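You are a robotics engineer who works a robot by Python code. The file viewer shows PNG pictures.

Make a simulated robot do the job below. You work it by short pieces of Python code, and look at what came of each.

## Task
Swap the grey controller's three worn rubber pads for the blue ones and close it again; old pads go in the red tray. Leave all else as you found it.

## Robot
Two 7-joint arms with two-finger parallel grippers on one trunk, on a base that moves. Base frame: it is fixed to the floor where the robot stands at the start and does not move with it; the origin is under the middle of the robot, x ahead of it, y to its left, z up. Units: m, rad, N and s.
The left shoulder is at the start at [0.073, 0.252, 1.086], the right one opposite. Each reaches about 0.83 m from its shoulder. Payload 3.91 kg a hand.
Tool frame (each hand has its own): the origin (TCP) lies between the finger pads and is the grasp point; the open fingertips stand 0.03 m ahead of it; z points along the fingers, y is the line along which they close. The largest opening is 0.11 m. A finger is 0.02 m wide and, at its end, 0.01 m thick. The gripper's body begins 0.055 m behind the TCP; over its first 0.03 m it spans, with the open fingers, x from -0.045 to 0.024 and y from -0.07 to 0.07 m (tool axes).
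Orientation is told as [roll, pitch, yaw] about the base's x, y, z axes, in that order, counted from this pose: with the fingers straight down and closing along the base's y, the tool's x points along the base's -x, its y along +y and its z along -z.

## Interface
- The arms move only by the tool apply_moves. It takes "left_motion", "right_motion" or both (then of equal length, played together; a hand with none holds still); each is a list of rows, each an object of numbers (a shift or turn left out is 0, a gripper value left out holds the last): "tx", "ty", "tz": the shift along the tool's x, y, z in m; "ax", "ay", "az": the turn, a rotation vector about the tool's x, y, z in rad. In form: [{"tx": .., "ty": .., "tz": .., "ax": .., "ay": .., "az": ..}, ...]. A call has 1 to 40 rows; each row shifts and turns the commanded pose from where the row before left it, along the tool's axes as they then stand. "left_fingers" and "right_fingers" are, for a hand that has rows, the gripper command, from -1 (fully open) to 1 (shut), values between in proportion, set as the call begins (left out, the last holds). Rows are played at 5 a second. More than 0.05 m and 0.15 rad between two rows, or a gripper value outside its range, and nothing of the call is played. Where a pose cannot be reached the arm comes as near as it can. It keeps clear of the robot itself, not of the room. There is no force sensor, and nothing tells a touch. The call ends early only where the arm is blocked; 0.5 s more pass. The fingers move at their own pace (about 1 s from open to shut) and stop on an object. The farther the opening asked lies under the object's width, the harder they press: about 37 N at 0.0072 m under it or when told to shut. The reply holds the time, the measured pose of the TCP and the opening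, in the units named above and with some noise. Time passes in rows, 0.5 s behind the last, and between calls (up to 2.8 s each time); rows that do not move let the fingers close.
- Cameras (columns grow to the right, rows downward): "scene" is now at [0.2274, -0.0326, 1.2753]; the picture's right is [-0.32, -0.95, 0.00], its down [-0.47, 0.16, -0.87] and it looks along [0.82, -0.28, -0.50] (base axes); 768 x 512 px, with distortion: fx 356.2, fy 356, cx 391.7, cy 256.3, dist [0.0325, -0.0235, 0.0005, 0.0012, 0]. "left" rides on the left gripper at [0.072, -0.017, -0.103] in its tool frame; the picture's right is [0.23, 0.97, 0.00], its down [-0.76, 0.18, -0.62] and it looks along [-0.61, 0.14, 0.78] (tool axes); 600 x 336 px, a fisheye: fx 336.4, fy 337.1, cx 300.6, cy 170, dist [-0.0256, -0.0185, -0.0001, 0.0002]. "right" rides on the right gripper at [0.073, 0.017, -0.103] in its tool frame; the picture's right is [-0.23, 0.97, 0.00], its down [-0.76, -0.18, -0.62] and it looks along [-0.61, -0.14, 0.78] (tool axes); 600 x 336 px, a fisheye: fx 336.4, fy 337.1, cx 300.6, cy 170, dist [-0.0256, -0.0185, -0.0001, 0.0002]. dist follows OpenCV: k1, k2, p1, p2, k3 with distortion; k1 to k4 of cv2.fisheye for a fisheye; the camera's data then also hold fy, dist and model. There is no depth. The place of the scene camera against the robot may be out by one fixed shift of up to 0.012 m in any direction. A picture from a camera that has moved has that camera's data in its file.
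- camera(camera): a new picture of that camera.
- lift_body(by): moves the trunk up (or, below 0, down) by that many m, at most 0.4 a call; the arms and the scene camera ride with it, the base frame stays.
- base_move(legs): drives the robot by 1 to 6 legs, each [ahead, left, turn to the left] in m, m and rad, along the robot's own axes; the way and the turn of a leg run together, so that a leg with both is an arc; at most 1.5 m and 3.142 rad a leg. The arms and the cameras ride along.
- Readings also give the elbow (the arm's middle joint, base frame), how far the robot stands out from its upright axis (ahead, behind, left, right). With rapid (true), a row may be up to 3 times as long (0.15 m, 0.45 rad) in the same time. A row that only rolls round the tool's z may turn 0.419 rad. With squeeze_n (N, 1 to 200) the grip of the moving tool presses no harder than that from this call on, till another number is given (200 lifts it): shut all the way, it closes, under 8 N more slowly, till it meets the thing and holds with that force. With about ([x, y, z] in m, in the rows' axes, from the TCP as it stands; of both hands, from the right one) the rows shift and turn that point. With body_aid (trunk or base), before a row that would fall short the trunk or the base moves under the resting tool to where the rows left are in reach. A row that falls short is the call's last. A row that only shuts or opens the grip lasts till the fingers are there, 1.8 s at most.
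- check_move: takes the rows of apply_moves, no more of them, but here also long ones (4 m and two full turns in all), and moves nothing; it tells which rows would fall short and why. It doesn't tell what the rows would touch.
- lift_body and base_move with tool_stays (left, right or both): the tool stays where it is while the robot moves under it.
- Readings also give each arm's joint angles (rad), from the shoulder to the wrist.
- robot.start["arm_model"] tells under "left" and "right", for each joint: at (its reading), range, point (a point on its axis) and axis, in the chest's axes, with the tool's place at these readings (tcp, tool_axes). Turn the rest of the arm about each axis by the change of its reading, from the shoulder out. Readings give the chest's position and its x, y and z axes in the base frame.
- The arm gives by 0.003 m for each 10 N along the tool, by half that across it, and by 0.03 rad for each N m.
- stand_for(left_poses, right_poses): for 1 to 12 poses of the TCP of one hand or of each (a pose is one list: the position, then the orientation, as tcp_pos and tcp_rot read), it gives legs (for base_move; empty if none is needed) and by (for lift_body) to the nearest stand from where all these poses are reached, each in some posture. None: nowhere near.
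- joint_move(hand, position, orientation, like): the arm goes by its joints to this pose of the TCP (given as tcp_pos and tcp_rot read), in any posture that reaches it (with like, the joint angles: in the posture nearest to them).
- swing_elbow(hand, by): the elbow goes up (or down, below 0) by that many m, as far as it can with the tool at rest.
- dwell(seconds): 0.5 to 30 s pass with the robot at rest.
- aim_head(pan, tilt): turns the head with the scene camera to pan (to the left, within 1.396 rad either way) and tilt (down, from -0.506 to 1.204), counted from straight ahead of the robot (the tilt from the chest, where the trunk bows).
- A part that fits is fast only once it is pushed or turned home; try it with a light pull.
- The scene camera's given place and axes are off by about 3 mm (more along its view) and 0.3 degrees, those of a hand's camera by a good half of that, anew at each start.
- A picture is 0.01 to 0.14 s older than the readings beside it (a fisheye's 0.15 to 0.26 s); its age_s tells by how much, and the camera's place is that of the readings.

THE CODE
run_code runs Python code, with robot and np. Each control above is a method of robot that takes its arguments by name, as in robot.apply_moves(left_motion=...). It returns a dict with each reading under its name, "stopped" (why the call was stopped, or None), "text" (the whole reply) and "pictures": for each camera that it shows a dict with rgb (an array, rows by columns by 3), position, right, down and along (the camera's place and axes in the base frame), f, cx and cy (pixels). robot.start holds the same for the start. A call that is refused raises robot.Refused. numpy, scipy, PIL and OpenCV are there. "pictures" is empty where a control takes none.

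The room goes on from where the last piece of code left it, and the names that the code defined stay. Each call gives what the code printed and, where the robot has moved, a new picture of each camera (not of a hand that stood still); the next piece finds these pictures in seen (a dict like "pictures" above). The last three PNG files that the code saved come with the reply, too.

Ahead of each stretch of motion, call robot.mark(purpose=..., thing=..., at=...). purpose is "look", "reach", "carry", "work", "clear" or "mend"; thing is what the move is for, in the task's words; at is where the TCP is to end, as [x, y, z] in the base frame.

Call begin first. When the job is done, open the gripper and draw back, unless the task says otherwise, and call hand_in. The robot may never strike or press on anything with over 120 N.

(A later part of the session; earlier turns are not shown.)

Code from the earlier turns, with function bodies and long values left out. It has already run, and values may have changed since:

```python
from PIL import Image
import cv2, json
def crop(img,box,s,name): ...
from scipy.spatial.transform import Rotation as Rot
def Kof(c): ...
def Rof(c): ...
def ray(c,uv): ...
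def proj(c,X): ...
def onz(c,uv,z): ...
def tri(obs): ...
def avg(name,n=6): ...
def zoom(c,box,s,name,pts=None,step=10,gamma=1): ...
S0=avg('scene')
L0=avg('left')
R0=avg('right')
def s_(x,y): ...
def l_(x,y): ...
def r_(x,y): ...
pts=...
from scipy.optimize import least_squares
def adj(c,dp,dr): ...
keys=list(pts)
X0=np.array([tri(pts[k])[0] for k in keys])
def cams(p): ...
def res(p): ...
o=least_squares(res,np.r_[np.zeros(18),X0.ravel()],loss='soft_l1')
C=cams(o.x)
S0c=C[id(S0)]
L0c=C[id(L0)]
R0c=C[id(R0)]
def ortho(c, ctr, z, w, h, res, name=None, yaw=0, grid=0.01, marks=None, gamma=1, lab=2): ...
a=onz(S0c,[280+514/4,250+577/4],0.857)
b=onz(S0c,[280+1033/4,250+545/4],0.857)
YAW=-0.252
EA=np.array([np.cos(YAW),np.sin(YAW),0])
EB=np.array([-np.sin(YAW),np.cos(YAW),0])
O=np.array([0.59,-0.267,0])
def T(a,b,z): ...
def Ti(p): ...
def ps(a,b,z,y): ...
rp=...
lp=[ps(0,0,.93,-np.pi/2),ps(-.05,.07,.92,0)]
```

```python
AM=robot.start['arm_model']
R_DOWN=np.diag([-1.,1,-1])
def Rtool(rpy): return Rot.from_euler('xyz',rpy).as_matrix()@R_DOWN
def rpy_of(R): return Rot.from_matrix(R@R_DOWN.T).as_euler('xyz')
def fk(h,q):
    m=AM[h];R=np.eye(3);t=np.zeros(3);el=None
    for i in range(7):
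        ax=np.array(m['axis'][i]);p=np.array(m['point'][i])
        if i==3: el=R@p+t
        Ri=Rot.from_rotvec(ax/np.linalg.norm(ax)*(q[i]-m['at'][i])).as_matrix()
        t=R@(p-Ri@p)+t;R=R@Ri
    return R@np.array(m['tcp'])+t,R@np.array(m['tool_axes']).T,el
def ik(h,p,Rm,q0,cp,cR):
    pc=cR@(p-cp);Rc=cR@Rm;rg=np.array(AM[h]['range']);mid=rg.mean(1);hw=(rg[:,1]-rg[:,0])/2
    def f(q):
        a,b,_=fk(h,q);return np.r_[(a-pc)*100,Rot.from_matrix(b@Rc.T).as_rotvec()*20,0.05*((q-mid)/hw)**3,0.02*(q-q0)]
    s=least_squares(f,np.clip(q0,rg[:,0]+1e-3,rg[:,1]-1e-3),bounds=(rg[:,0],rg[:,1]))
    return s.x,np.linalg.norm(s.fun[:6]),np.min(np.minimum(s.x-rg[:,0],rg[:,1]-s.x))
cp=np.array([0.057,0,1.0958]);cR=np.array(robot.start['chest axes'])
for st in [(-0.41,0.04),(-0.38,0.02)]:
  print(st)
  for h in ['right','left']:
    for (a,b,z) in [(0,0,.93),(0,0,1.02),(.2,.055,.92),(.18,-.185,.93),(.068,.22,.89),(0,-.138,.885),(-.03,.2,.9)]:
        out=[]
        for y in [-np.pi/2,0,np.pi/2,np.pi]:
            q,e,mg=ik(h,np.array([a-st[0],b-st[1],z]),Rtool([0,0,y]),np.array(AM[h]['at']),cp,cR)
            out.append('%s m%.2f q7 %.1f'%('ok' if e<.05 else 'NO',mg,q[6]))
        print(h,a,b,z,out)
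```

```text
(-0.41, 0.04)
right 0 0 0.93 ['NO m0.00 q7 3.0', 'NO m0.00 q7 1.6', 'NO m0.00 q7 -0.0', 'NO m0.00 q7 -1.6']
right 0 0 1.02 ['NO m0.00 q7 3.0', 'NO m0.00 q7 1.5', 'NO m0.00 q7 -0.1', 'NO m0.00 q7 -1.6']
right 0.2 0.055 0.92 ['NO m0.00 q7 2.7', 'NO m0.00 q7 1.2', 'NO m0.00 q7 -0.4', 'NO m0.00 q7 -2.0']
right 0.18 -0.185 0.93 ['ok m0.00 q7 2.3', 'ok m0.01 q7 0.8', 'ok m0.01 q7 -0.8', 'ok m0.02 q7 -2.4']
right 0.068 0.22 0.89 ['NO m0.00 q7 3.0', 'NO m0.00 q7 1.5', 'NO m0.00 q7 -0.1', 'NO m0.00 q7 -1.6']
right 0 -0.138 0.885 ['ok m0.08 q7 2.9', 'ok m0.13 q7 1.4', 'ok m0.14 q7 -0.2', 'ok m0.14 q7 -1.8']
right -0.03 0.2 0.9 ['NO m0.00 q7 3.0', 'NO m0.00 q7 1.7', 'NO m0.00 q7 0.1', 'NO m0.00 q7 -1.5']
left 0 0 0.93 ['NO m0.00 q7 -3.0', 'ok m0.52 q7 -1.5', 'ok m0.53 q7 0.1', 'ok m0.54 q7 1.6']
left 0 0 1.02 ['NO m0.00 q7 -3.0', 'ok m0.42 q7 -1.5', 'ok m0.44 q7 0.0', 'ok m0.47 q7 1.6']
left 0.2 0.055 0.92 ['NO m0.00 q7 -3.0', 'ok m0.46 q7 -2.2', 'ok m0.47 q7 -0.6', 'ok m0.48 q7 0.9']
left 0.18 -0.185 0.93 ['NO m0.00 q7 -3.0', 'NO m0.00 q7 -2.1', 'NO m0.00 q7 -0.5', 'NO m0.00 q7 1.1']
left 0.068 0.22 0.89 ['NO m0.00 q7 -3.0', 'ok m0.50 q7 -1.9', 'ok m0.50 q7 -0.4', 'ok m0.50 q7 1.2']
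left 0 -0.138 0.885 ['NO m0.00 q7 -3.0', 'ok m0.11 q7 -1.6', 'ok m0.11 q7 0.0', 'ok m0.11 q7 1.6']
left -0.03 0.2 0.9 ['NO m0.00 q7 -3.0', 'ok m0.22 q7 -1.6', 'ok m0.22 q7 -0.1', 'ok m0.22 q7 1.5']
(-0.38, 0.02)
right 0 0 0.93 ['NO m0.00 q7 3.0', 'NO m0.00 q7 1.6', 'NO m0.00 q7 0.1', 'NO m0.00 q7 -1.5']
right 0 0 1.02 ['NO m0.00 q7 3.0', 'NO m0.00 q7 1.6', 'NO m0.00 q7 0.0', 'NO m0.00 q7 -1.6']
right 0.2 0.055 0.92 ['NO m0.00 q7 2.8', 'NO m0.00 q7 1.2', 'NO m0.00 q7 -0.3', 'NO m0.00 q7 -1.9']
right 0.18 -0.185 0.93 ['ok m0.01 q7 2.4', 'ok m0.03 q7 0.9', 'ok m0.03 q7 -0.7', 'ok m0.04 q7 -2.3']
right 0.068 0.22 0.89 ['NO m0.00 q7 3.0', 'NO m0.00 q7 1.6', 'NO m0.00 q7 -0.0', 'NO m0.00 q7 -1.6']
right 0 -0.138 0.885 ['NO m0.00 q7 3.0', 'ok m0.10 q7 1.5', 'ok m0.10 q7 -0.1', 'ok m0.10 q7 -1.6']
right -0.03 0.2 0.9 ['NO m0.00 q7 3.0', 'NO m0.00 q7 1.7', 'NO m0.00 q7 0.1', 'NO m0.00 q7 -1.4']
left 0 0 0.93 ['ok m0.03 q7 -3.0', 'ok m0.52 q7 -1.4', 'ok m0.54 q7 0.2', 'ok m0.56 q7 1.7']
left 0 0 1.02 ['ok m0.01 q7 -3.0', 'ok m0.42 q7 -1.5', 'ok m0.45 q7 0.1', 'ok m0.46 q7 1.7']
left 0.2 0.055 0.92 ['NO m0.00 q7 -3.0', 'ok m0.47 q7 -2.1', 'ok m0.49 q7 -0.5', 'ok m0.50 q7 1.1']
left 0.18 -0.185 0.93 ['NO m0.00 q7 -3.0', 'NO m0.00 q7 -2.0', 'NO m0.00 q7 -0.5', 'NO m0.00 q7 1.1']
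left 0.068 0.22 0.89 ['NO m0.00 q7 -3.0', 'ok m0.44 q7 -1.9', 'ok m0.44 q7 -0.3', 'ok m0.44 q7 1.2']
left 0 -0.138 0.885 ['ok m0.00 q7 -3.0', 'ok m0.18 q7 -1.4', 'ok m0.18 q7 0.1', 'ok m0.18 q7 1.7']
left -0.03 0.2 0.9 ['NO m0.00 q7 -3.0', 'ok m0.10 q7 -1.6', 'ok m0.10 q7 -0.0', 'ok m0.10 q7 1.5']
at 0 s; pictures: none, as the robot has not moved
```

```python
st=(-0.40,0.05)
qm=np.array(AM['left']['at'])*np.array([1,1,-1,1,-1,1,-1])
print(fk('right',qm)[0],fk('left',AM['left']['at'])[0])
rng=np.random.default_rng(0)
for (a,b,z) in [(0,0,.93),(.2,.055,.92),(.18,-.185,.93),(0,-.138,.885),(.087,.12,.89)]:
    print(a,b,z)
    for q0 in [np.array(AM['right']['at']),qm,np.array([1.5,1.0,1,1.8,2,-1.5,0]),np.array([1.5,1.0,1,1.8,-1.5,-1.5,0])]:
        q,e,mg=ik('right',np.array([a-st[0],b-st[1],z]),Rtool([0,0,np.pi/2]),q0,cp,cR)
        print('  ',np.round(q,2),round(e,3),round(mg,2),cR.T@fk('right',q)[2]+cp)
```

```text
[ 0.2608 -0.6401  0.0992] [0.3686 0.0389 0.2269]
0 0 0.93
   [-0.93  2.57  1.57  2.15  1.66 -1.44  0.01] 3.693 0.0 [ 0.3681 -0.4081  1.1156]
   [ 2.86 -0.4   2.57  2.    1.21  1.43  0.47] 21.015 0.0 [ 0.3193 -0.1369  1.2815]
   [ 2.09  0.41 -1.45  2.05  1.61 -1.68  0.07] 0.0 0.32 [ 0.3916 -0.3565  1.0844]
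   [ 2.94 -0.4   2.57  2.39 -1.63 -1.33  3.  ] 21.745 0.0 [ 0.3041 -0.1369  1.299 ]
0.2 0.055 0.92
   [-1.01  2.57  1.57  1.74  1.55 -1.18 -0.4 ] 12.071 0.0 [ 0.3696 -0.4081  1.0914]
   [ 2.16 -0.4   2.57  0.03  0.69  1.73  1.96] 4.877 0.0 [ 0.3878 -0.1369  1.0775]
   [ 2.05  0.03 -1.38  1.04  1.42 -1.71 -0.58] 0.0 0.3 [ 0.4076 -0.2334  1.0725]
   [ 2.56 -0.4   2.57  1.54 -1.39 -1.27  3.  ] 25.544 0.0 [ 0.3667 -0.1369  1.199 ]
0.18 -0.185 0.93
   [-0.65  2.52  1.08  1.51  1.9  -1.35 -0.8 ] 0.0 0.05 [ 0.3442 -0.4252  1.1793]
   [ 2.73 -0.4   2.57  1.42  0.83  1.15  1.04] 2.071 0.0 [ 0.3435 -0.1369  1.2466]
   [ 2.    0.67 -1.31  1.51  1.48 -1.76 -0.75] 0.0 0.25 [ 0.3524 -0.4359  1.0645]
   [ 2.82 -0.4   2.57  1.96 -1.47 -0.87  3.  ] 12.505 0.0 [ 0.3269 -0.1369  1.2715]
0 -0.138 0.885
   [-0.54  2.4   0.97  2.24  1.71 -1.16 -0.21] 0.0 0.17 [ 0.3129 -0.4593  1.1938]
   [ 2.87 -0.4   2.57  2.18  1.27  1.08  0.28] 10.52 0.0 [ 0.3183 -0.1369  1.2827]
   [ 1.85  0.84 -1.32  2.25  1.48 -1.72 -0.2 ] 0.0 0.27 [ 0.3119 -0.4806  1.0315]
   [ 2.88 -0.4   2.57  2.36 -1.59 -1.04  3.  ] 11.271 0.0 [ 0.3162 -0.1369  1.2853]
0.087 0.12 0.89
   [-1.09  2.57  1.57  2.    1.47 -1.12 -0.13] 13.538 0.0 [ 0.3691 -0.4081  1.0679]
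   [ 2.07 -0.4   2.57  0.03  0.9   1.83  1.99] 14.362 0.0 [ 0.3858 -0.1369  1.0486]
   [ 2.02  0.02 -1.48  1.43  1.47 -1.65 -0.17] 0.0 0.36 [ 0.4064 -0.2272  1.0589]
   [ 0.82 -0.4  -0.37  2.16 -0.86 -2.01  3.  ] 38.726 0.0 [ 0.1852 -0.1119  0.8032]
at 0 s; pictures: none, as the robot has not moved
```

```python
tgt=T(-0.40,0.05,0);th=YAW
V=np.array([[np.sin(th),-(1-np.cos(th))],[1-np.cos(th),np.sin(th)]])/th
leg=np.linalg.solve(V,tgt[:2]);print(tgt,leg)
robot.mark(purpose='reach',thing='grey controller',at=[float(x) for x in T(0,0,1.0)])
r=robot.base_move(legs=[[float(leg[0]),float(leg[1]),th]]);print(r['text'])
r=robot.aim_head(pan=-0.15,tilt=0.40);print(r['text'])
```

```text
[ 0.2151 -0.1188  0.    ] [ 0.2289 -0.0911]
t: 2.2
left_tcp_pos: [0.697, -0.2079, 1.1026]
left_tcp_rot: [0.001, 0.0, -0.26]
left_grip_width: 0.11
left_joint angles: [2.44, 0.271, -1.391, 1.494, -1.26, 1.854, -1.845]
left_elbow: [0.6666, 0.0842, 1.1967]
right_tcp_pos: [0.4346, -0.5674, 1.0651]
right_tcp_rot: [0.0, 0.001, -0.26]
right_grip_width: 0.1099
right_joint angles: [0.695, 1.946, 0.255, 2.257, 2.122, -1.639, 0.723]
right_elbow: [0.1507, -0.6828, 1.2181]
trunk travel left (down, up): [-0.35, 0.164]
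robot x, y, heading: [0.2104, -0.1171, -0.258]
stands out: [0.535, 0.306, 0.381, 0.638]
chest position: [0.2684, -0.1352, 1.0962]
chest axes: [[0.8306, -0.2202, -0.5115], [0.2564, 0.9666, 0.0001], [0.4943, -0.1312, 0.8593]]
head pan, tilt: [-0.33, 0.52]
t: 3.3
left_tcp_pos: [0.697, -0.2079, 1.1028]
left_tcp_rot: [0.001, 0.0, -0.26]
left_grip_width: 0.11
left_joint angles: [2.44, 0.271, -1.391, 1.494, -1.26, 1.854, -1.845]
left_elbow: [0.6661, 0.0844, 1.1993]
right_tcp_pos: [0.4345, -0.5673, 1.0653]
right_tcp_rot: [0.0, 0.001, -0.26]
right_grip_width: 0.1099
right_joint angles: [0.695, 1.946, 0.255, 2.255, 2.122, -1.639, 0.723]
right_elbow: [0.1507, -0.6828, 1.2181]
trunk travel left (down, up): [-0.35, 0.164]
robot x, y, heading: [0.2107, -0.1173, -0.258]
stands out: [0.534, 0.306, 0.381, 0.638]
chest position: [0.2683, -0.1351, 1.0962]
chest axes: [[0.8307, -0.2205, -0.5111], [0.2565, 0.9665, 0.0], [0.494, -0.1311, 0.8595]]
head pan, tilt: [-0.15, 0.4]
at 3 s; pictures: scene, right, left
```

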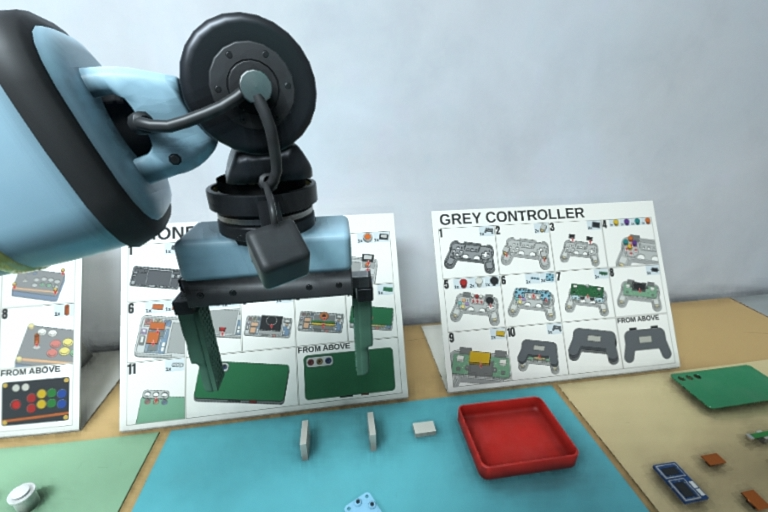

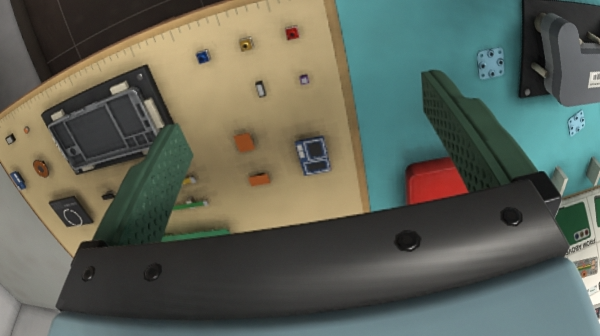

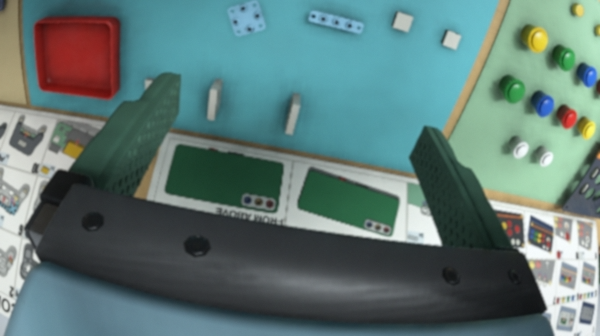

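```python
S1=avg('scene',12);L1=avg('left');R1=avg('right')
def sharpen(im,s=1.2,k=1.2):
    f=im.astype(np.float32);return np.clip(f+k*(f-cv2.GaussianBlur(f,(0,0),s)),0,255).astype(np.uint8)
zoom(sharpen(S1['rgb']),(435,195,685,395),6,'a.png',step=50)
zoom(sharpen(S1['rgb']),(500,265,675,325),8,'b.png',step=50)
robot.mark(purpose='look',thing='grey controller',at=[float(x) for x in r['right_tcp_pos']])
r=robot.aim_head(pan=-0.15,tilt=1.0)
S2=avg('scene',8)
zoom(S2,(200,110,620,400),3.3,'c.png',step=20)
```

```text
at 5 s; pictures: scene, a.png, b.png, c.png
```

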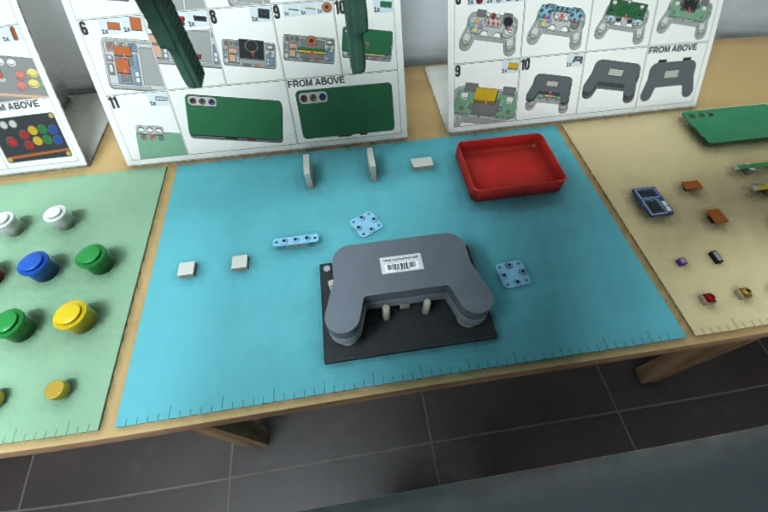

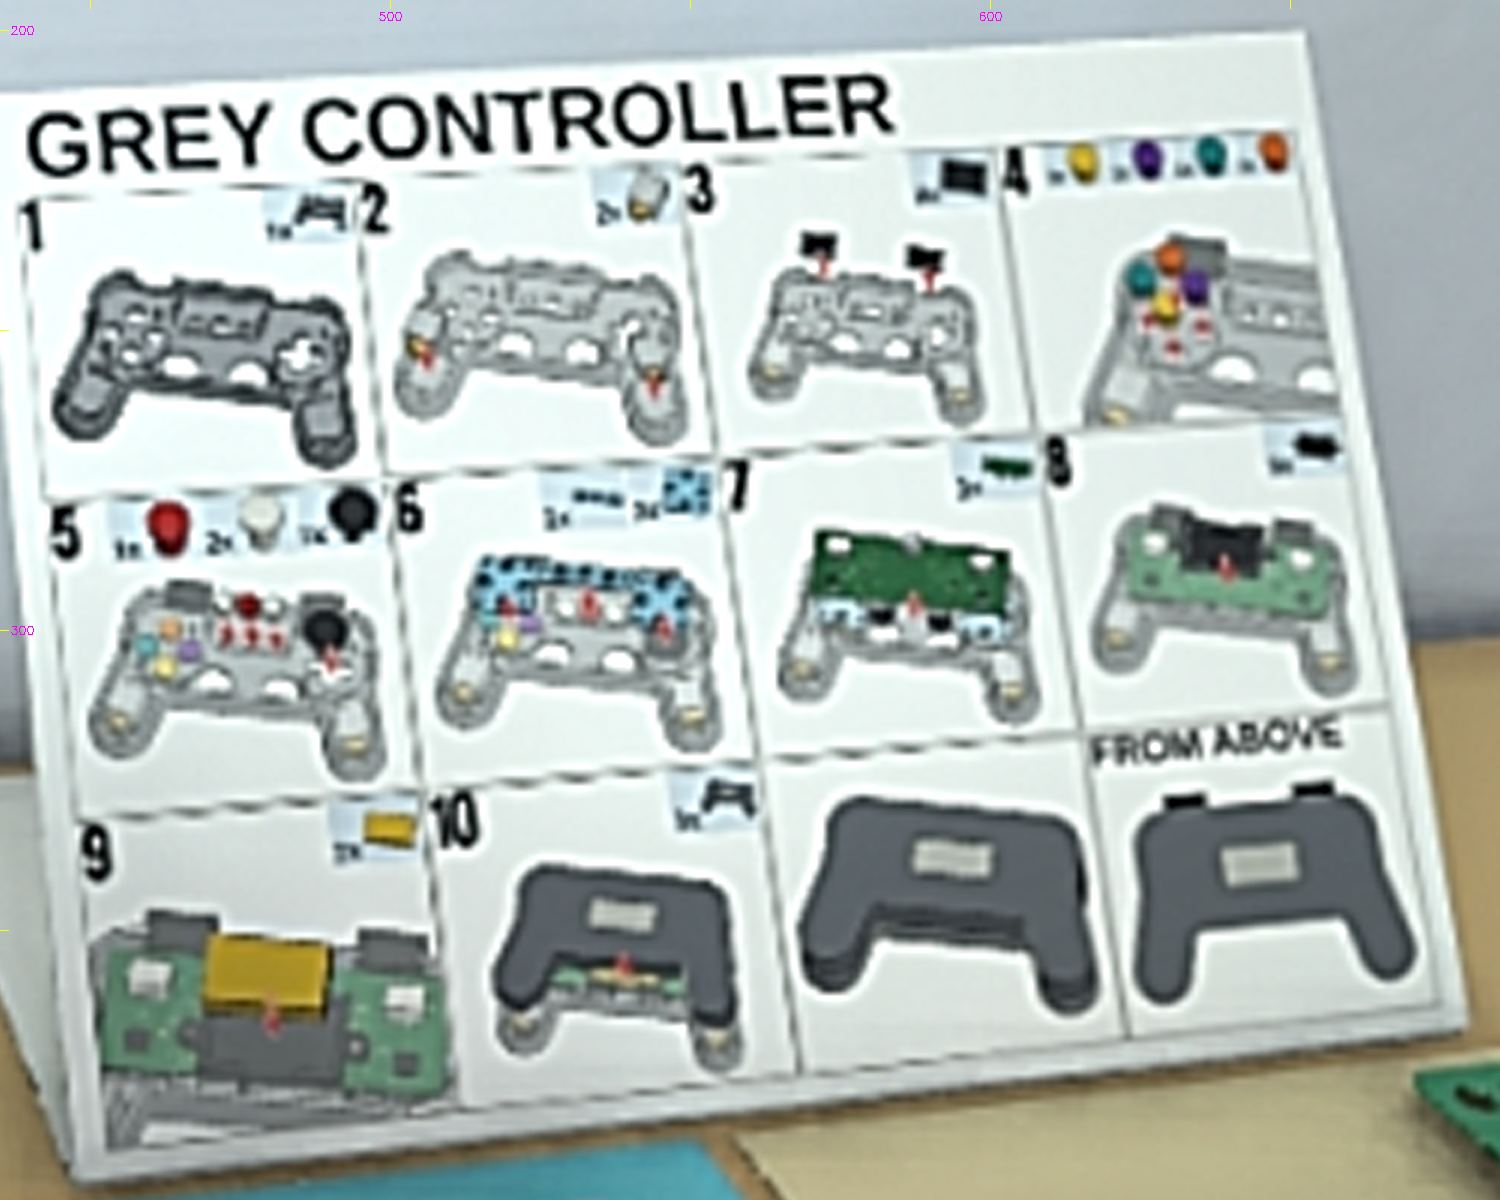

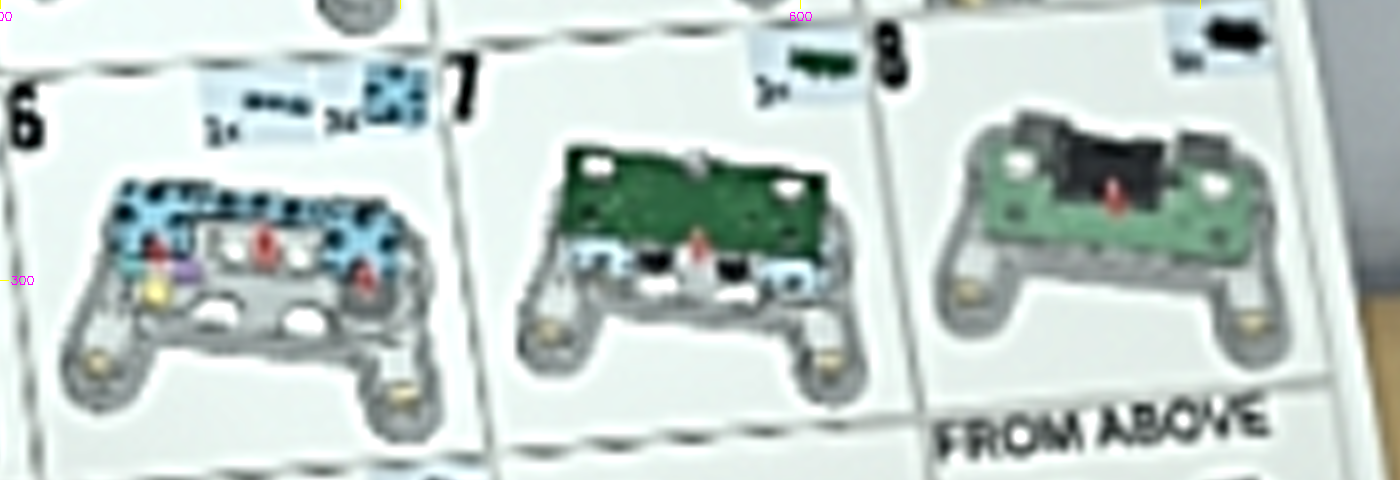

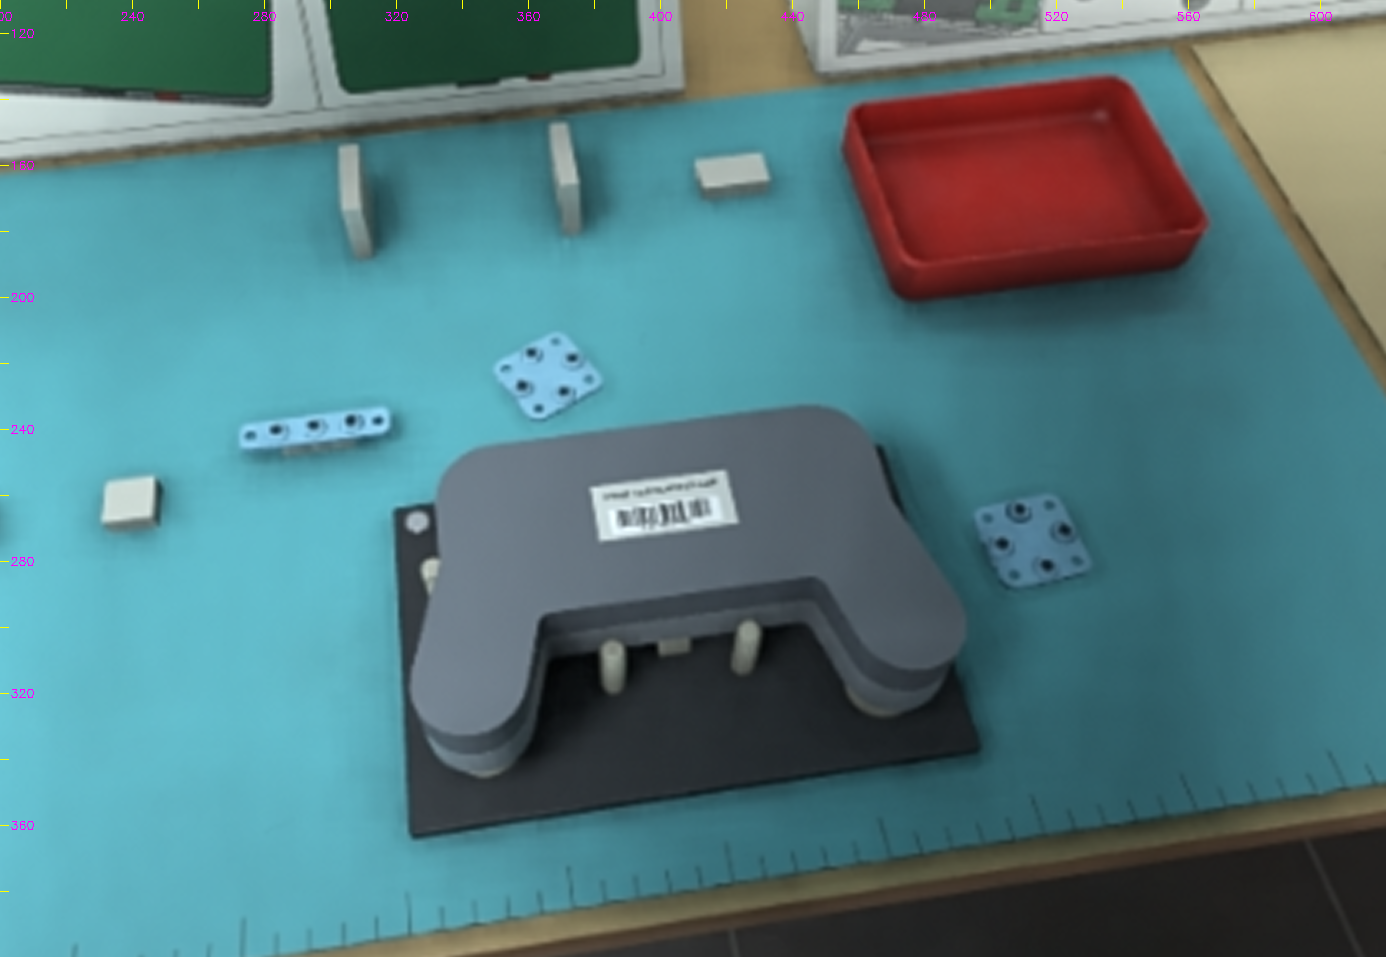

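```python
zoom(R1,(465,0,600,145),8,'a.png',gamma=.8)
zoom(L1,(190,0,475,140),5,'b.png')
zoom(S2,(170,145,400,290),6,'c.png')
for c in (S1,S2): print(c['position'],c['along'])
```

```text
[ 0.4372 -0.1949  1.2875] [ 0.845  -0.3665 -0.3895]
[ 0.412 -0.184  1.232] [ 0.4967 -0.2154 -0.8408]
at 5 s; pictures: a.png, b.png, c.png
```

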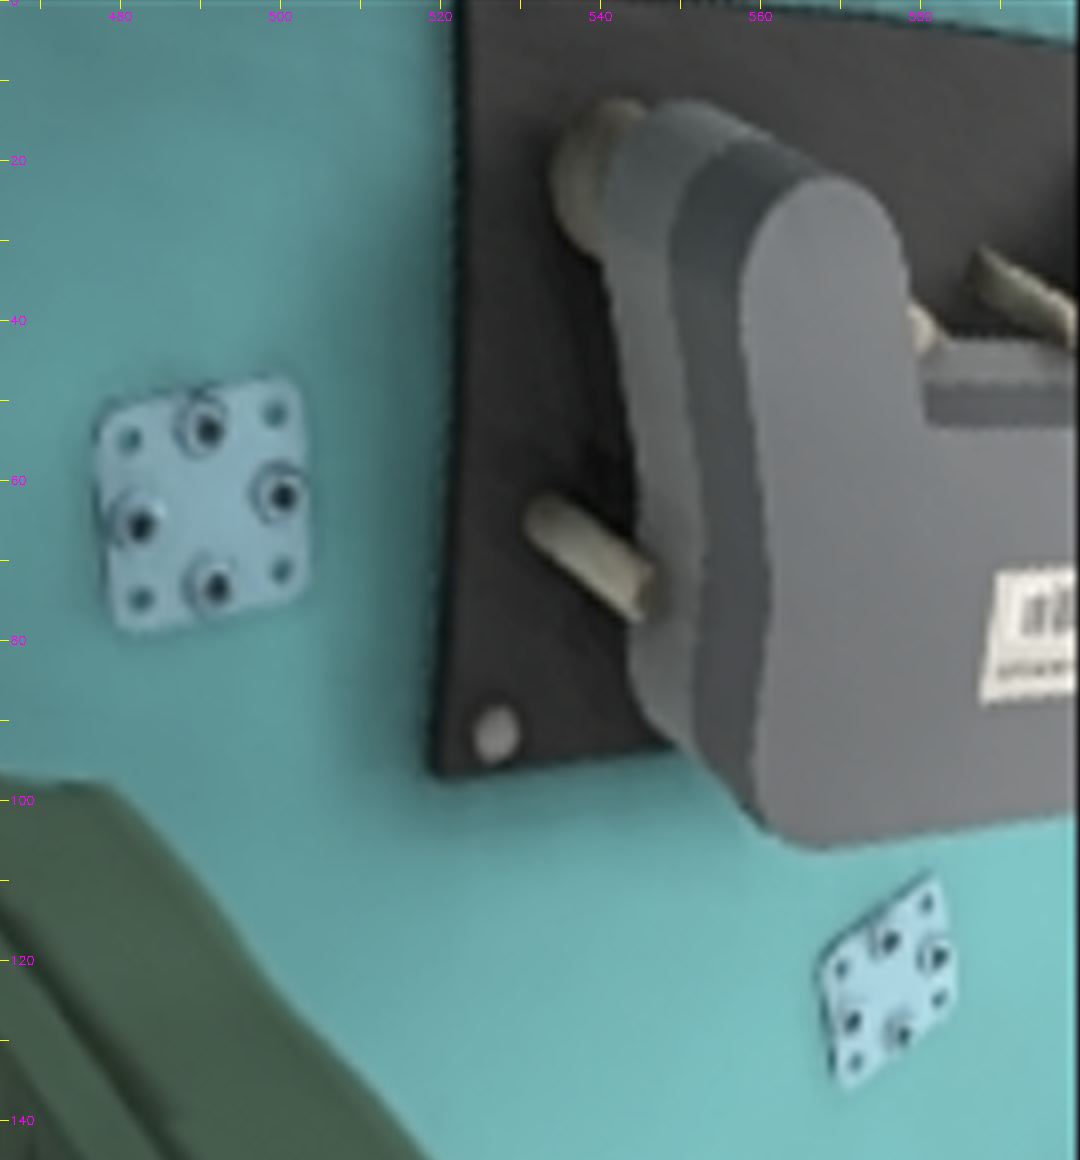

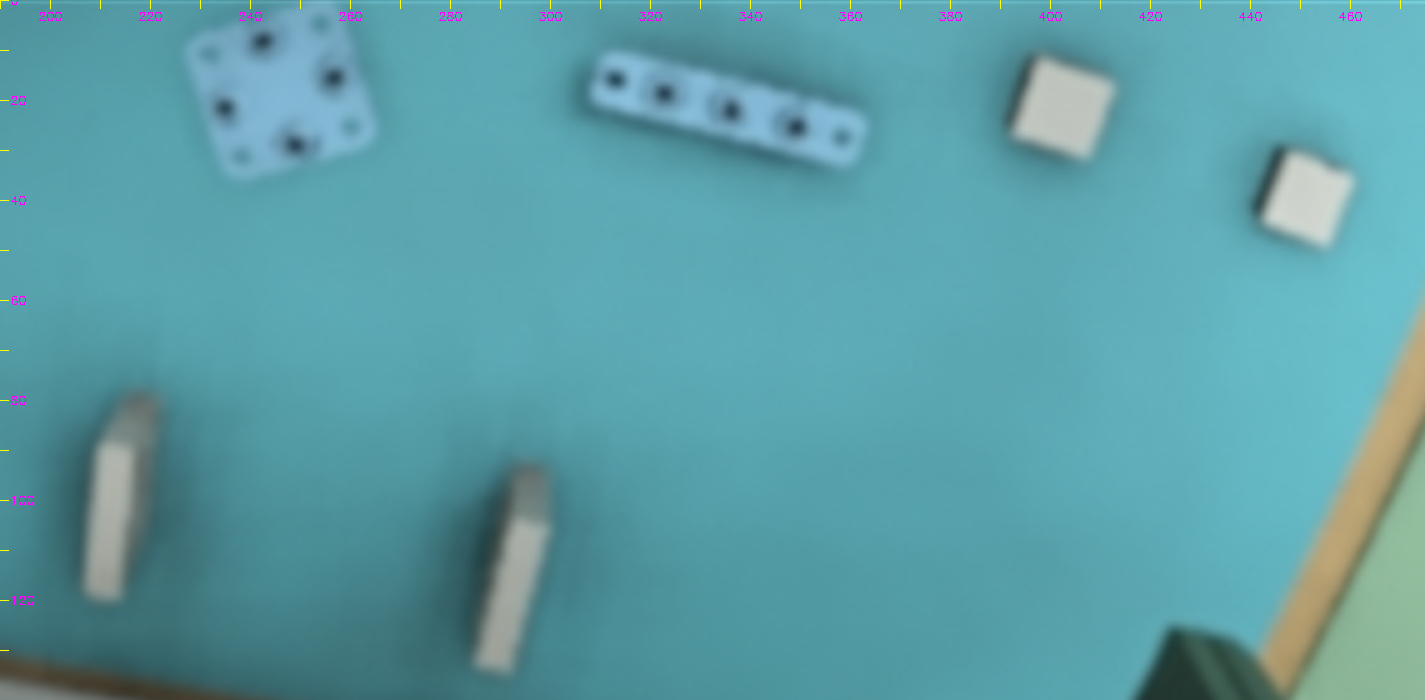

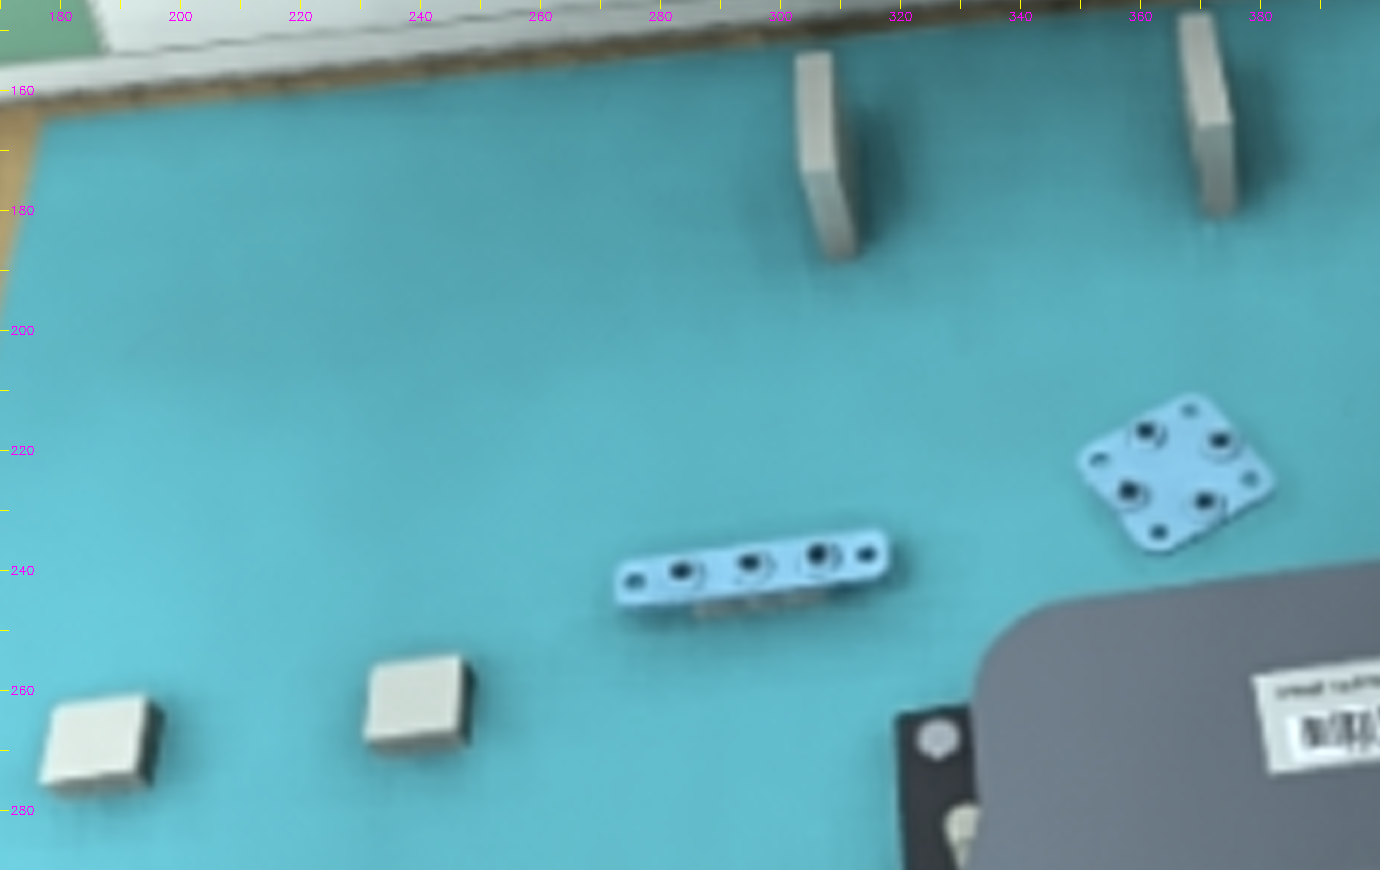

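```python
from scipy.sparse import lil_matrix
VIEWS={};OBS=[]
def addview(n,c,cam,stand=1): VIEWS[n]=dict(c=c,cam=cam,stand=stand)
def blob(c,uv,rad=2.0,dark=True):
    g=c['rgb'].astype(np.float32).mean(2);s=8
    uv=np.array(uv,float)
    for it in range(3):
        n=int(rad*1.6*s);xs=np.arange(-n,n+1)/s
        X,Y=np.meshgrid(xs+uv[0],xs+uv[1]);p=cv2.remap(g,X.astype(np.float32),Y.astype(np.float32),cv2.INTER_CUBIC)
        if not dark:p=-p
        m=np.hypot(X-uv[0],Y-uv[1])<=rad*1.3
        lo=p[m].min();hi=np.percentile(p[m],80);w=np.clip((lo+0.55*(hi-lo))-p,0,None)*m
        uv=np.array([(w*X).sum(),(w*Y).sum()])/w.sum()
    return uv
def ob(v,name,uv,sig=0.5,rad=None):
    uv=np.array(uv,float)
    if rad: uv=blob(VIEWS[v]['c'],uv,rad);sig=min(sig,0.25)
    OBS[:]=[o_ for o_ in OBS if not(o_[0]==v and o_[1]==name)]
    OBS.append((v,name,uv,sig))
addview('S0',S0,'scene',0);addview('L0',L0,'left',0);addview('R0',R0,'right',0)
addview('S2',S2,'scene');addview('L1',L1,'left');addview('R1',R1,'right')
nm={id(S0):'S0',id(L0):'L0',id(R0):'R0'}
for k,v in pts.items():
    if k.startswith('peg') or k=='padR': continue
    for c,uv in v: ob(nm[id(c)],k,uv,0.6)
s2a=lambda x,y:(170+x/6,145+y/6); s2b=lambda x,y:(200+x/3.3,110+y/3.3); r1=lambda x,y:(465+x/8,y/8); l1=lambda x,y:(190+x/5,y/5)
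# square pad 1 dots: far-left, far-right, near-right, near-left
for k,a_,b_,c_ in [('q1FL',(1146,431),(295,145),(902,1033)),('q1FR',(1220,440),(224,108),(852,1020)),('q1NR',(1205,501),(262,41),(889,941)),('q1NL',(1128,491),(333,77),(938,957))]:
    ob('S2',k,s2a(*a_),rad=1.6);ob('L1',k,l1(*b_),rad=2);ob('R1',k,r1(*c_),rad=1.3)
for k,a_,b_ in [('stL',(681,571),(796,126)),('stM',(750,563),(731,110)),('stR',(817,554),(664,93)),('sthL',(634,581),(841,137)),('sthR',(867,554),(615,79))]:
    ob('S2',k,s2a(*a_),rad=1.6);ob('L1',k,l1(*b_),rad=2)
for k,a_,b_,c_ in [('q2F',(1020,510),(216,588),(258,537)),('q2R',(1064,530),(140,524),(199,494)),('q2N',(1047,566),(208,429),(256,456)),('q2L',(1002,544),(283,495),(315,490))]:
    ob('S2',k,s2b(*a_),rad=1.6);ob('R1',k,r1(*b_),rad=1.8);ob('R0',k,(280+c_[0]/6,120+c_[1]/6),rad=1.6)
for k,a_ in [('label FL',(599,541)),('label FR',(739,524)),('label BL',(590,487)),('label BR',(726,470)),('inner L',(541,617)),('inner R',(820,576)),('plate FL',(411,834)),('plate FR',(980,746)),('plate BL',(394,509))]: ob('S2',k,s2b(*a_))
ob('S2','screw',s2a(938,738));ob('S2','blk1',s2a(96,741));ob('S2','blk2',s2a(413,699));ob('S2','blk3',s2b(732,170))
ob('L1','blk1',l1(1308,198));ob('L1','blk2',l1(1064,107))
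ob('R1','label FR',r1(998,572));ob('R1','label BR',r1(980,703));ob('R1','inner R',r1(926,427))
for k,a_,b_ in [('u1F',(814,53),(494,670)),('u1N',(819,170),(529,518)),('u2F',(1195,14),(103,598)),('u2N',(1213,122),(116,444)),('u1B',(841,261),(531,464)),('u2B',(1220,214),(143,393))]:
    ob('S2',k,s2a(*a_),.6);ob('L1',k,l1(*b_),.7)
CAL={'scene':np.zeros(6),'left':np.zeros(6),'right':np.zeros(6),'shift':np.zeros(3)}
def corr(c,cam,cal=None,pv=None,head=-0.258):
    cal=cal or CAL;R=Rof(c);p=cal[cam]
    dp=R.T@p[:3];dr=R.T@p[3:]
    if cam=='scene': dp=dp+Rot.from_euler('z',head).apply(cal['shift'])
    if pv is not None: dp=dp+pv[:3];dr=dr+pv[3:]
    return adj(c,dp,dr)
PT={}
def bundle(verbose=True):
    names=sorted({o_[1] for o_ in OBS});names=[n for n in names if sum(o_[1]==n for o_ in OBS)>1];vs=list(VIEWS)
    ob_=[o_ for o_ in OBS if o_[1] in names]
    X0=np.array([PT[n] if n in PT else tri([(corr(VIEWS[o_[0]]['c'],VIEWS[o_[0]]['cam']),o_[2]) for o_ in ob_ if o_[1]==n])[0] for n in names])
    nv=len(vs);n0=24+6*nv
    byv={v:[o_ for o_ in ob_ if o_[0]==v] for v in vs}
    idx={v:[names.index(o_[1]) for o_ in byv[v]] for v in vs}
    def unpack(p):
        cal={'scene':p[0:6],'left':p[6:12],'right':p[12:18],'shift':p[18:21]};cs={}
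        for i,v in enumerate(vs):
            w=VIEWS[v];c=corr(w['c'],w['cam'],cal,p[24+6*i:30+6*i],0 if w['stand']==0 else -0.258)
            if w['stand']==0: c=adj(c,np.array([p[21],p[22],0])+np.cross([0,0,p[23]],c['position']),np.array([0,0,p[23]]))
            cs[v]=c
        return cal,cs,p[n0:].reshape(-1,3)
    sg=np.r_[[.002,.002,.003],[.004]*3,[.0012,.0012,.002],[.0025]*3,[.0012,.0012,.002],[.0025]*3,[.006]*3,[.001,.001,.002],np.tile([.0002]*3+[.0006]*3,nv)]
    def f(p):
        cal,cs,X=unpack(p);r=[]
        for v in vs:
            if idx[v]:
                e=(proj(cs[v],X[idx[v]])-np.array([o_[2] for o_ in byv[v]]))/np.array([o_[3] for o_ in byv[v]])[:,None]
                e=e/(1+(e/2.5)**2)**.25; r.append(e.ravel())
        return np.concatenate(r+[p[:n0]/sg])
    s=least_squares(f,np.r_[np.zeros(n0),X0.ravel()],x_scale=0.001,method='lm')
    cal,cs,X=unpack(s.x);CAL.update(cal);PT.update(dict(zip(names,X)))
    for v in vs: VIEWS[v]['cc']=cs[v]
    sd=np.sqrt(np.diag(np.linalg.inv(s.jac.T@s.jac)))
    print({k:np.round(v*1000,1) for k,v in cal.items()},np.round(s.x[21:24]*1000,1),'cost',s.cost,len(s.fun)-len(s.x))
    print('sd',np.round(sd[:21]*1000,1))
    if verbose:
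        for i,n in enumerate(names):
            if verbose is True or any(n.startswith(x) for x in verbose):
                print(n,np.round(Ti(X[i])*1000,1),np.round(sd[n0+3*i:n0+3*i+3]*1000,1),' '.join('%s:%.1f'%(o_[0],np.linalg.norm(proj(cs[o_[0]],X[i])-o_[2])) for o_ in ob_ if o_[1]==n))
bundle()
```

```text
{'scene': array([-0.6, -0.6,  0.8, -5.1,  0.8,  3.2]), 'left': array([ 0.6, -0.8,  0.6,  0.4, -0.2,  2.7]), 'right': array([-0.8,  0.8, -0.5, -3.6,  0.8, -4.5]), 'shift': array([3. , 5.9, 0.2])} [ 0.4 -0.3  1.4] cost 18.952642966306225 86
sd [1.9 1.7 1.5 2.8 2.6 1.7 1.1 1.  1.5 2.1 2.  1.7 1.  1.  1.5 2.  2.1 1.6 1.9 2.4 2.2]
blk1 [ 65.6 250.9 863.7] [1.8 1.7 2.1] S0:0.4 L0:0.5 S2:0.5 L1:0.1
blk2 [ 64.8 189.  864.4] [1.7 1.5 2.1] S0:0.1 L0:0.3 S2:0.3 L1:0.1
blk3 [198.9 -64.7 863.6] [3.6 2.4 3.7] S0:0.4 L0:0.3 S2:0.0
inner L [-30.7  45.1 912.4] [1.6 1.3 2.2] S0:0.5 L0:0.6 S2:0.1
inner R [-30.3 -40.9 911.5] [1.3 1.2 1.8] S0:0.3 L0:0.8 S2:0.2 R1:0.2
label BL [ 12.5  24.1 912.7] [1.8 1.4 2.4] S0:0.2 L0:0.2 S2:0.1
label BR [ 12.2 -20.4 912.5] [1.4 1.2 1.8] S0:0.1 L0:0.1 S2:0.3 R1:0.2
label FL [ -7.2  24.2 911.6] [1.7 1.4 2.3] S0:0.4 L0:0.2 S2:0.1
label FR [ -8.3 -20.3 912.3] [1.4 1.2 1.8] S0:0.4 L0:0.5 S2:0.2 R1:0.1
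plate BL [ 48.1  94.  859. ] [2.  1.4 2.6] S0:0.1 L0:0.1 S2:0.1
plate FL [-72.9  94.9 858.4] [1.5 1.4 2.3] S0:0.2 L0:0.3 S2:0.2
plate FR [-73.7 -91.1 857.9] [1.3 1.2 2.1] S0:0.4 L0:0.2 R0:0.9 S2:0.4
q1FL [112.9  35.7 860.3] [1.6 1.2 2. ] S2:0.1 L1:0.0 R1:0.0
q1FR [107.4  19.6 860.2] [1.6 1.1 2. ] S2:0.1 L1:0.1 R1:0.1
q1NL [ 96.8  41.1 860.4] [1.6 1.2 2. ] S2:0.0 L1:0.0 R1:0.1
q1NR [ 91.4  25.2 860.4] [1.5 1.1 1.9] S2:0.0 L1:0.0 R1:0.0
q2F [  11.2 -134.   859.2] [1.3 1.  1.8] S2:0.1 R1:0.0 R0:0.1
q2L [  -1.8 -122.9  859.3] [1.3 1.  1.8] S2:0.1 R1:0.1 R0:0.2
q2N [ -12.6 -135.9  859.1] [1.3 1.  1.8] S2:0.1 R1:0.1 R0:0.2
q2R [   0.4 -147.3  859. ] [1.3 1.  1.8] S2:0.0 R1:0.3 R0:0.3
screw [ 39.3  85.7 862.1] [2.  1.4 2.6] S0:0.2 L0:0.6 S2:0.2
stL [ 84.9 134.9 868.2] [1.6 1.3 2.1] S2:0.1 L1:0.1
stM [ 85.  121.1 868. ] [1.6 1.3 2.1] S2:0.0 L1:0.0
stR [ 84.5 107.1 868.6] [1.6 1.3 2.1] S2:0.0 L1:0.0
sthL [ 84.8 144.8 867. ] [1.6 1.4 2.1] S2:0.0 L1:0.0
sthR [ 84.3  97.1 866.4] [1.6 1.2 2.1] S2:0.1 L1:0.1
u1B [178.4 100.5 856.4] [2.7 1.4 3.5] S2:0.2 L1:0.2
u1F [216.5 100.1 885.9] [3.2 1.4 3.5] S2:0.2 L1:0.2
u1N [176.7  99.7 887.2] [2.6 1.3 3.2] S2:0.0 L1:0.0
u2B [176.8  10.4 858.9] [2.5 1.5 3.4] S2:0.1 L1:0.1
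u2F [216.1  10.3 885.5] [2.9 1.6 3.4] S2:0.2 L1:0.2
u2N [175.4  10.9 889.3] [2.4 1.5 3.1] S2:0.0 L1:0.0
at 5 s; pictures: none, as the robot has not moved
```

```python
from scipy.spatial.transform import Slerp
LAST=r
def meas(h,r=None):
    r=r or LAST; return np.array(r[h+'_tcp_pos'],float),Rtool(r[h+'_tcp_rot'])
CMD={h:meas(h) for h in ['left','right']}
def Tm(a,b,z): return T(a/1000,b/1000,z/1000)
def pose(a,b,z,yaw,ra=0,rb=0):
    # table frame, mm; yaw relative to the table; ra, rb small tilts about the table's a, b axes
    return Tm(a,b,z),Rot.from_rotvec(ra*EA+rb*EB).as_matrix()@Rtool([0,0,YAW+yaw])
def show(h,P=None):
    p,R=P or meas(h); e=rpy_of(Rot.from_euler('z',-YAW).as_matrix()@R)
    return '%s %s rpy %s'%(h,np.round(Ti(p)*1000,1),np.round(e,3))
def gv(w): return float(np.clip(1-2*w/110.,-1,1))
def plan(start,wps,v=0.035,w=0.13,blend=0.02,ease=True,nmin=1):
    Ps=[start]+list(wps);dense=[];seg=[]
    for (p0,R0_),(p1,R1_) in zip(Ps[:-1],Ps[1:]):
        rv=Rot.from_matrix(R1_@R0_.T).as_rotvec();L=max(np.linalg.norm(p1-p0)/v,np.linalg.norm(rv)/w,1e-6);seg.append((p0,p1,R0_,rv,L))
    cum=np.r_[0,np.cumsum([s[4] for s in seg])];tot=cum[-1]
    def at(s):
        i=min(max(np.searchsorted(cum,s,side='right')-1,0),len(seg)-1);p0,p1,R0_,rv,L=seg[i];u=(s-cum[i])/L
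        return p0+(p1-p0)*u,Rot.from_rotvec(rv*u).as_matrix()@R0_
    def sm(s):
        p,R=at(s)
        for i in range(1,len(seg)):
            d=min(blend/v,seg[i-1][4]/2,seg[i][4]/2)
            if d>0 and abs(s-cum[i])<d:
                u=(s-cum[i]+d)/(2*d);p=(1-u)**2*at(cum[i]-d)[0]+2*u*(1-u)*Ps[i][0]+u*u*at(cum[i]+d)[0]
        return p,R
    n=max(int(np.ceil(tot-1e-6))+(1 if ease and tot>1.5 else 0),nmin)
    wts=np.ones(n)
    if ease and n>=3: wts[0]=.55;wts[-1]=.45
    ss=np.cumsum(wts)/wts.sum()*tot
    return [sm(s) for s in ss[:-1]]+[Ps[-1]]
def rows_of(start,path):
    rows=[];p,R=start
    for p1,R1_ in path:
        t=R.T@(p1-p);a=Rot.from_matrix(R.T@R1_).as_rotvec()
        rows.append(dict(zip(['tx','ty','tz','ax','ay','az'],[float(x) for x in np.r_[t,a]])));p,R=p1,R1_
    return rows
def report(r,hs):
    global LAST;LAST=r
    if r['stopped']: print('STOPPED',r['stopped']);print(r['text'])
    for h in hs:
        p,R=meas(h);d=p-CMD[h][0];e=Rot.from_matrix(R@CMD[h][1].T).as_rotvec()
        print('t%.1f'%r['t'],show(h),'err',np.round(np.array([d@EA,d@EB,d[2]])*1000,1),np.round(np.array([e@EA,e@EB,e[2]]),3),'w %.1f'%(r[h+'_grip_width']*1000))
def go(h,wps,width=None,sq=None,hold=0,**kw):
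    path=plan(CMD[h],wps,**kw) if wps else []
    path=path+[path[-1] if path else CMD[h]]*(hold if path else max(hold,1))
    a={h+'_motion':rows_of(CMD[h],path)}
    if width is not None: a[h+'_fingers']=gv(width)
    if sq is not None: a['squeeze_n']=sq
    r=robot.apply_moves(**a);CMD[h]=path[-1];report(r,[h]);return r
def chk(h,wps,**kw): print(robot.check_move(**{h+'_motion':rows_of(CMD[h],plan(CMD[h],wps,**kw))})['text'])
def mark(p,thing,P): robot.mark(purpose=p,thing=thing,at=[float(x) for x in P[0]])
H=np.pi/2
# seam height
c=VIEWS['R1']['cc']
for y in (427,384,340):
    d=ray(c,r1(960,y));t=(-0.0304-Ti(c['position'])[0])/(d@EA);print(Ti(c['position']+t*d))
chk('left',[pose(1.5,2,985,H),pose(1.5,2,930,H)])
mark('reach','back shell',pose(1.5,2,930,H))
r=go('left',[pose(1.5,2,985,H)],width=88)
print(r['text'])
```

```text
[-0.0304 -0.0331  0.912 ]
[-0.0304 -0.018   0.8972]
[-0.0304 -0.0008  0.8805]
every row is in reach
t8.0 left [  0.9   1.  984.6] rpy [-0.002 -0.001  1.569] err [-0.6 -1.  -0.4] [ 0.001 -0.002 -0.002] w 87.9
t: 8.0
left_tcp_pos: [0.5911, -0.2662, 0.9846]
left_tcp_rot: [-0.002, -0.001, 1.317]
left_grip_width: 0.0879
left_joint angles: [2.47, 0.122, -1.672, 1.777, -1.229, 1.449, 0.051]
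left_elbow: [0.6562, 0.034, 1.2011]
right_tcp_pos: [0.4345, -0.5673, 1.0653]
right_tcp_rot: [0.0, 0.001, -0.26]
right_grip_width: 0.1099
right_joint angles: [0.695, 1.946, 0.255, 2.257, 2.122, -1.639, 0.723]
right_elbow: [0.1507, -0.6828, 1.2181]
left joints allow a turn about the tool's z of: [3.142, -3.142]
trunk travel left (down, up): [-0.35, 0.164]
robot x, y, heading: [0.2107, -0.1173, -0.258]
stands out: [0.47, 0.306, 0.323, 0.638]
chest position: [0.2683, -0.1351, 1.0965]
chest axes: [[0.8309, -0.2205, -0.5108], [0.2565, 0.9665, 0.0], [0.4938, -0.131, 0.8597]]
head pan, tilt: [-0.15, 0.998]
at 8 s; pictures: scene, left
```

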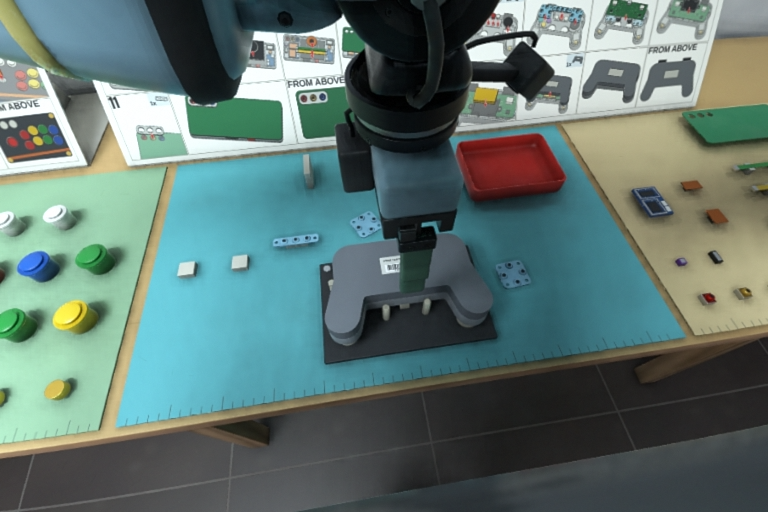

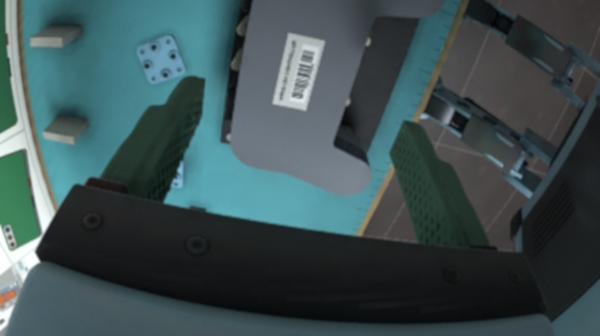

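```python
L2=avg('left');addview('L2',L2,'left');c=corr(L2,'left')
names=['q1FL','q1FR','q1NL','q1NR','label FL','label FR','label BL','label BR','inner L','screw','u1F','u1N','u2F','u2N']
for n in names: print(n,proj(c,PT[n]))
zoom(L2,(120,0,400,200),5,'a.png',pts=[proj(c,PT[n]) for n in names],gamma=.8)
ortho(c,Tm(0,0,0),0.912,0.2,0.14,0.00016,'b.png',YAW);
```

```text
q1FL [148.4997  69.2451]
q1FR [155.7044  50.6705]
q1NL [167.0454  78.2069]
q1NR [174.7221  59.9784]
label FL [306.3733 115.4728]
label FR [327.8073  47.34  ]
label BL [273.8188 109.8675]
label BR [290.3139  39.0601]
inner L [334.3812 151.4447]
screw [231.8112 139.556 ]
u1F [ 44.3323 136.6958]
u1N [ 75.4828 143.7318]
u2F [31.2561 43.8752]
u2N [63.3312 47.2115]
at 8 s; pictures: a.png, b.png
```

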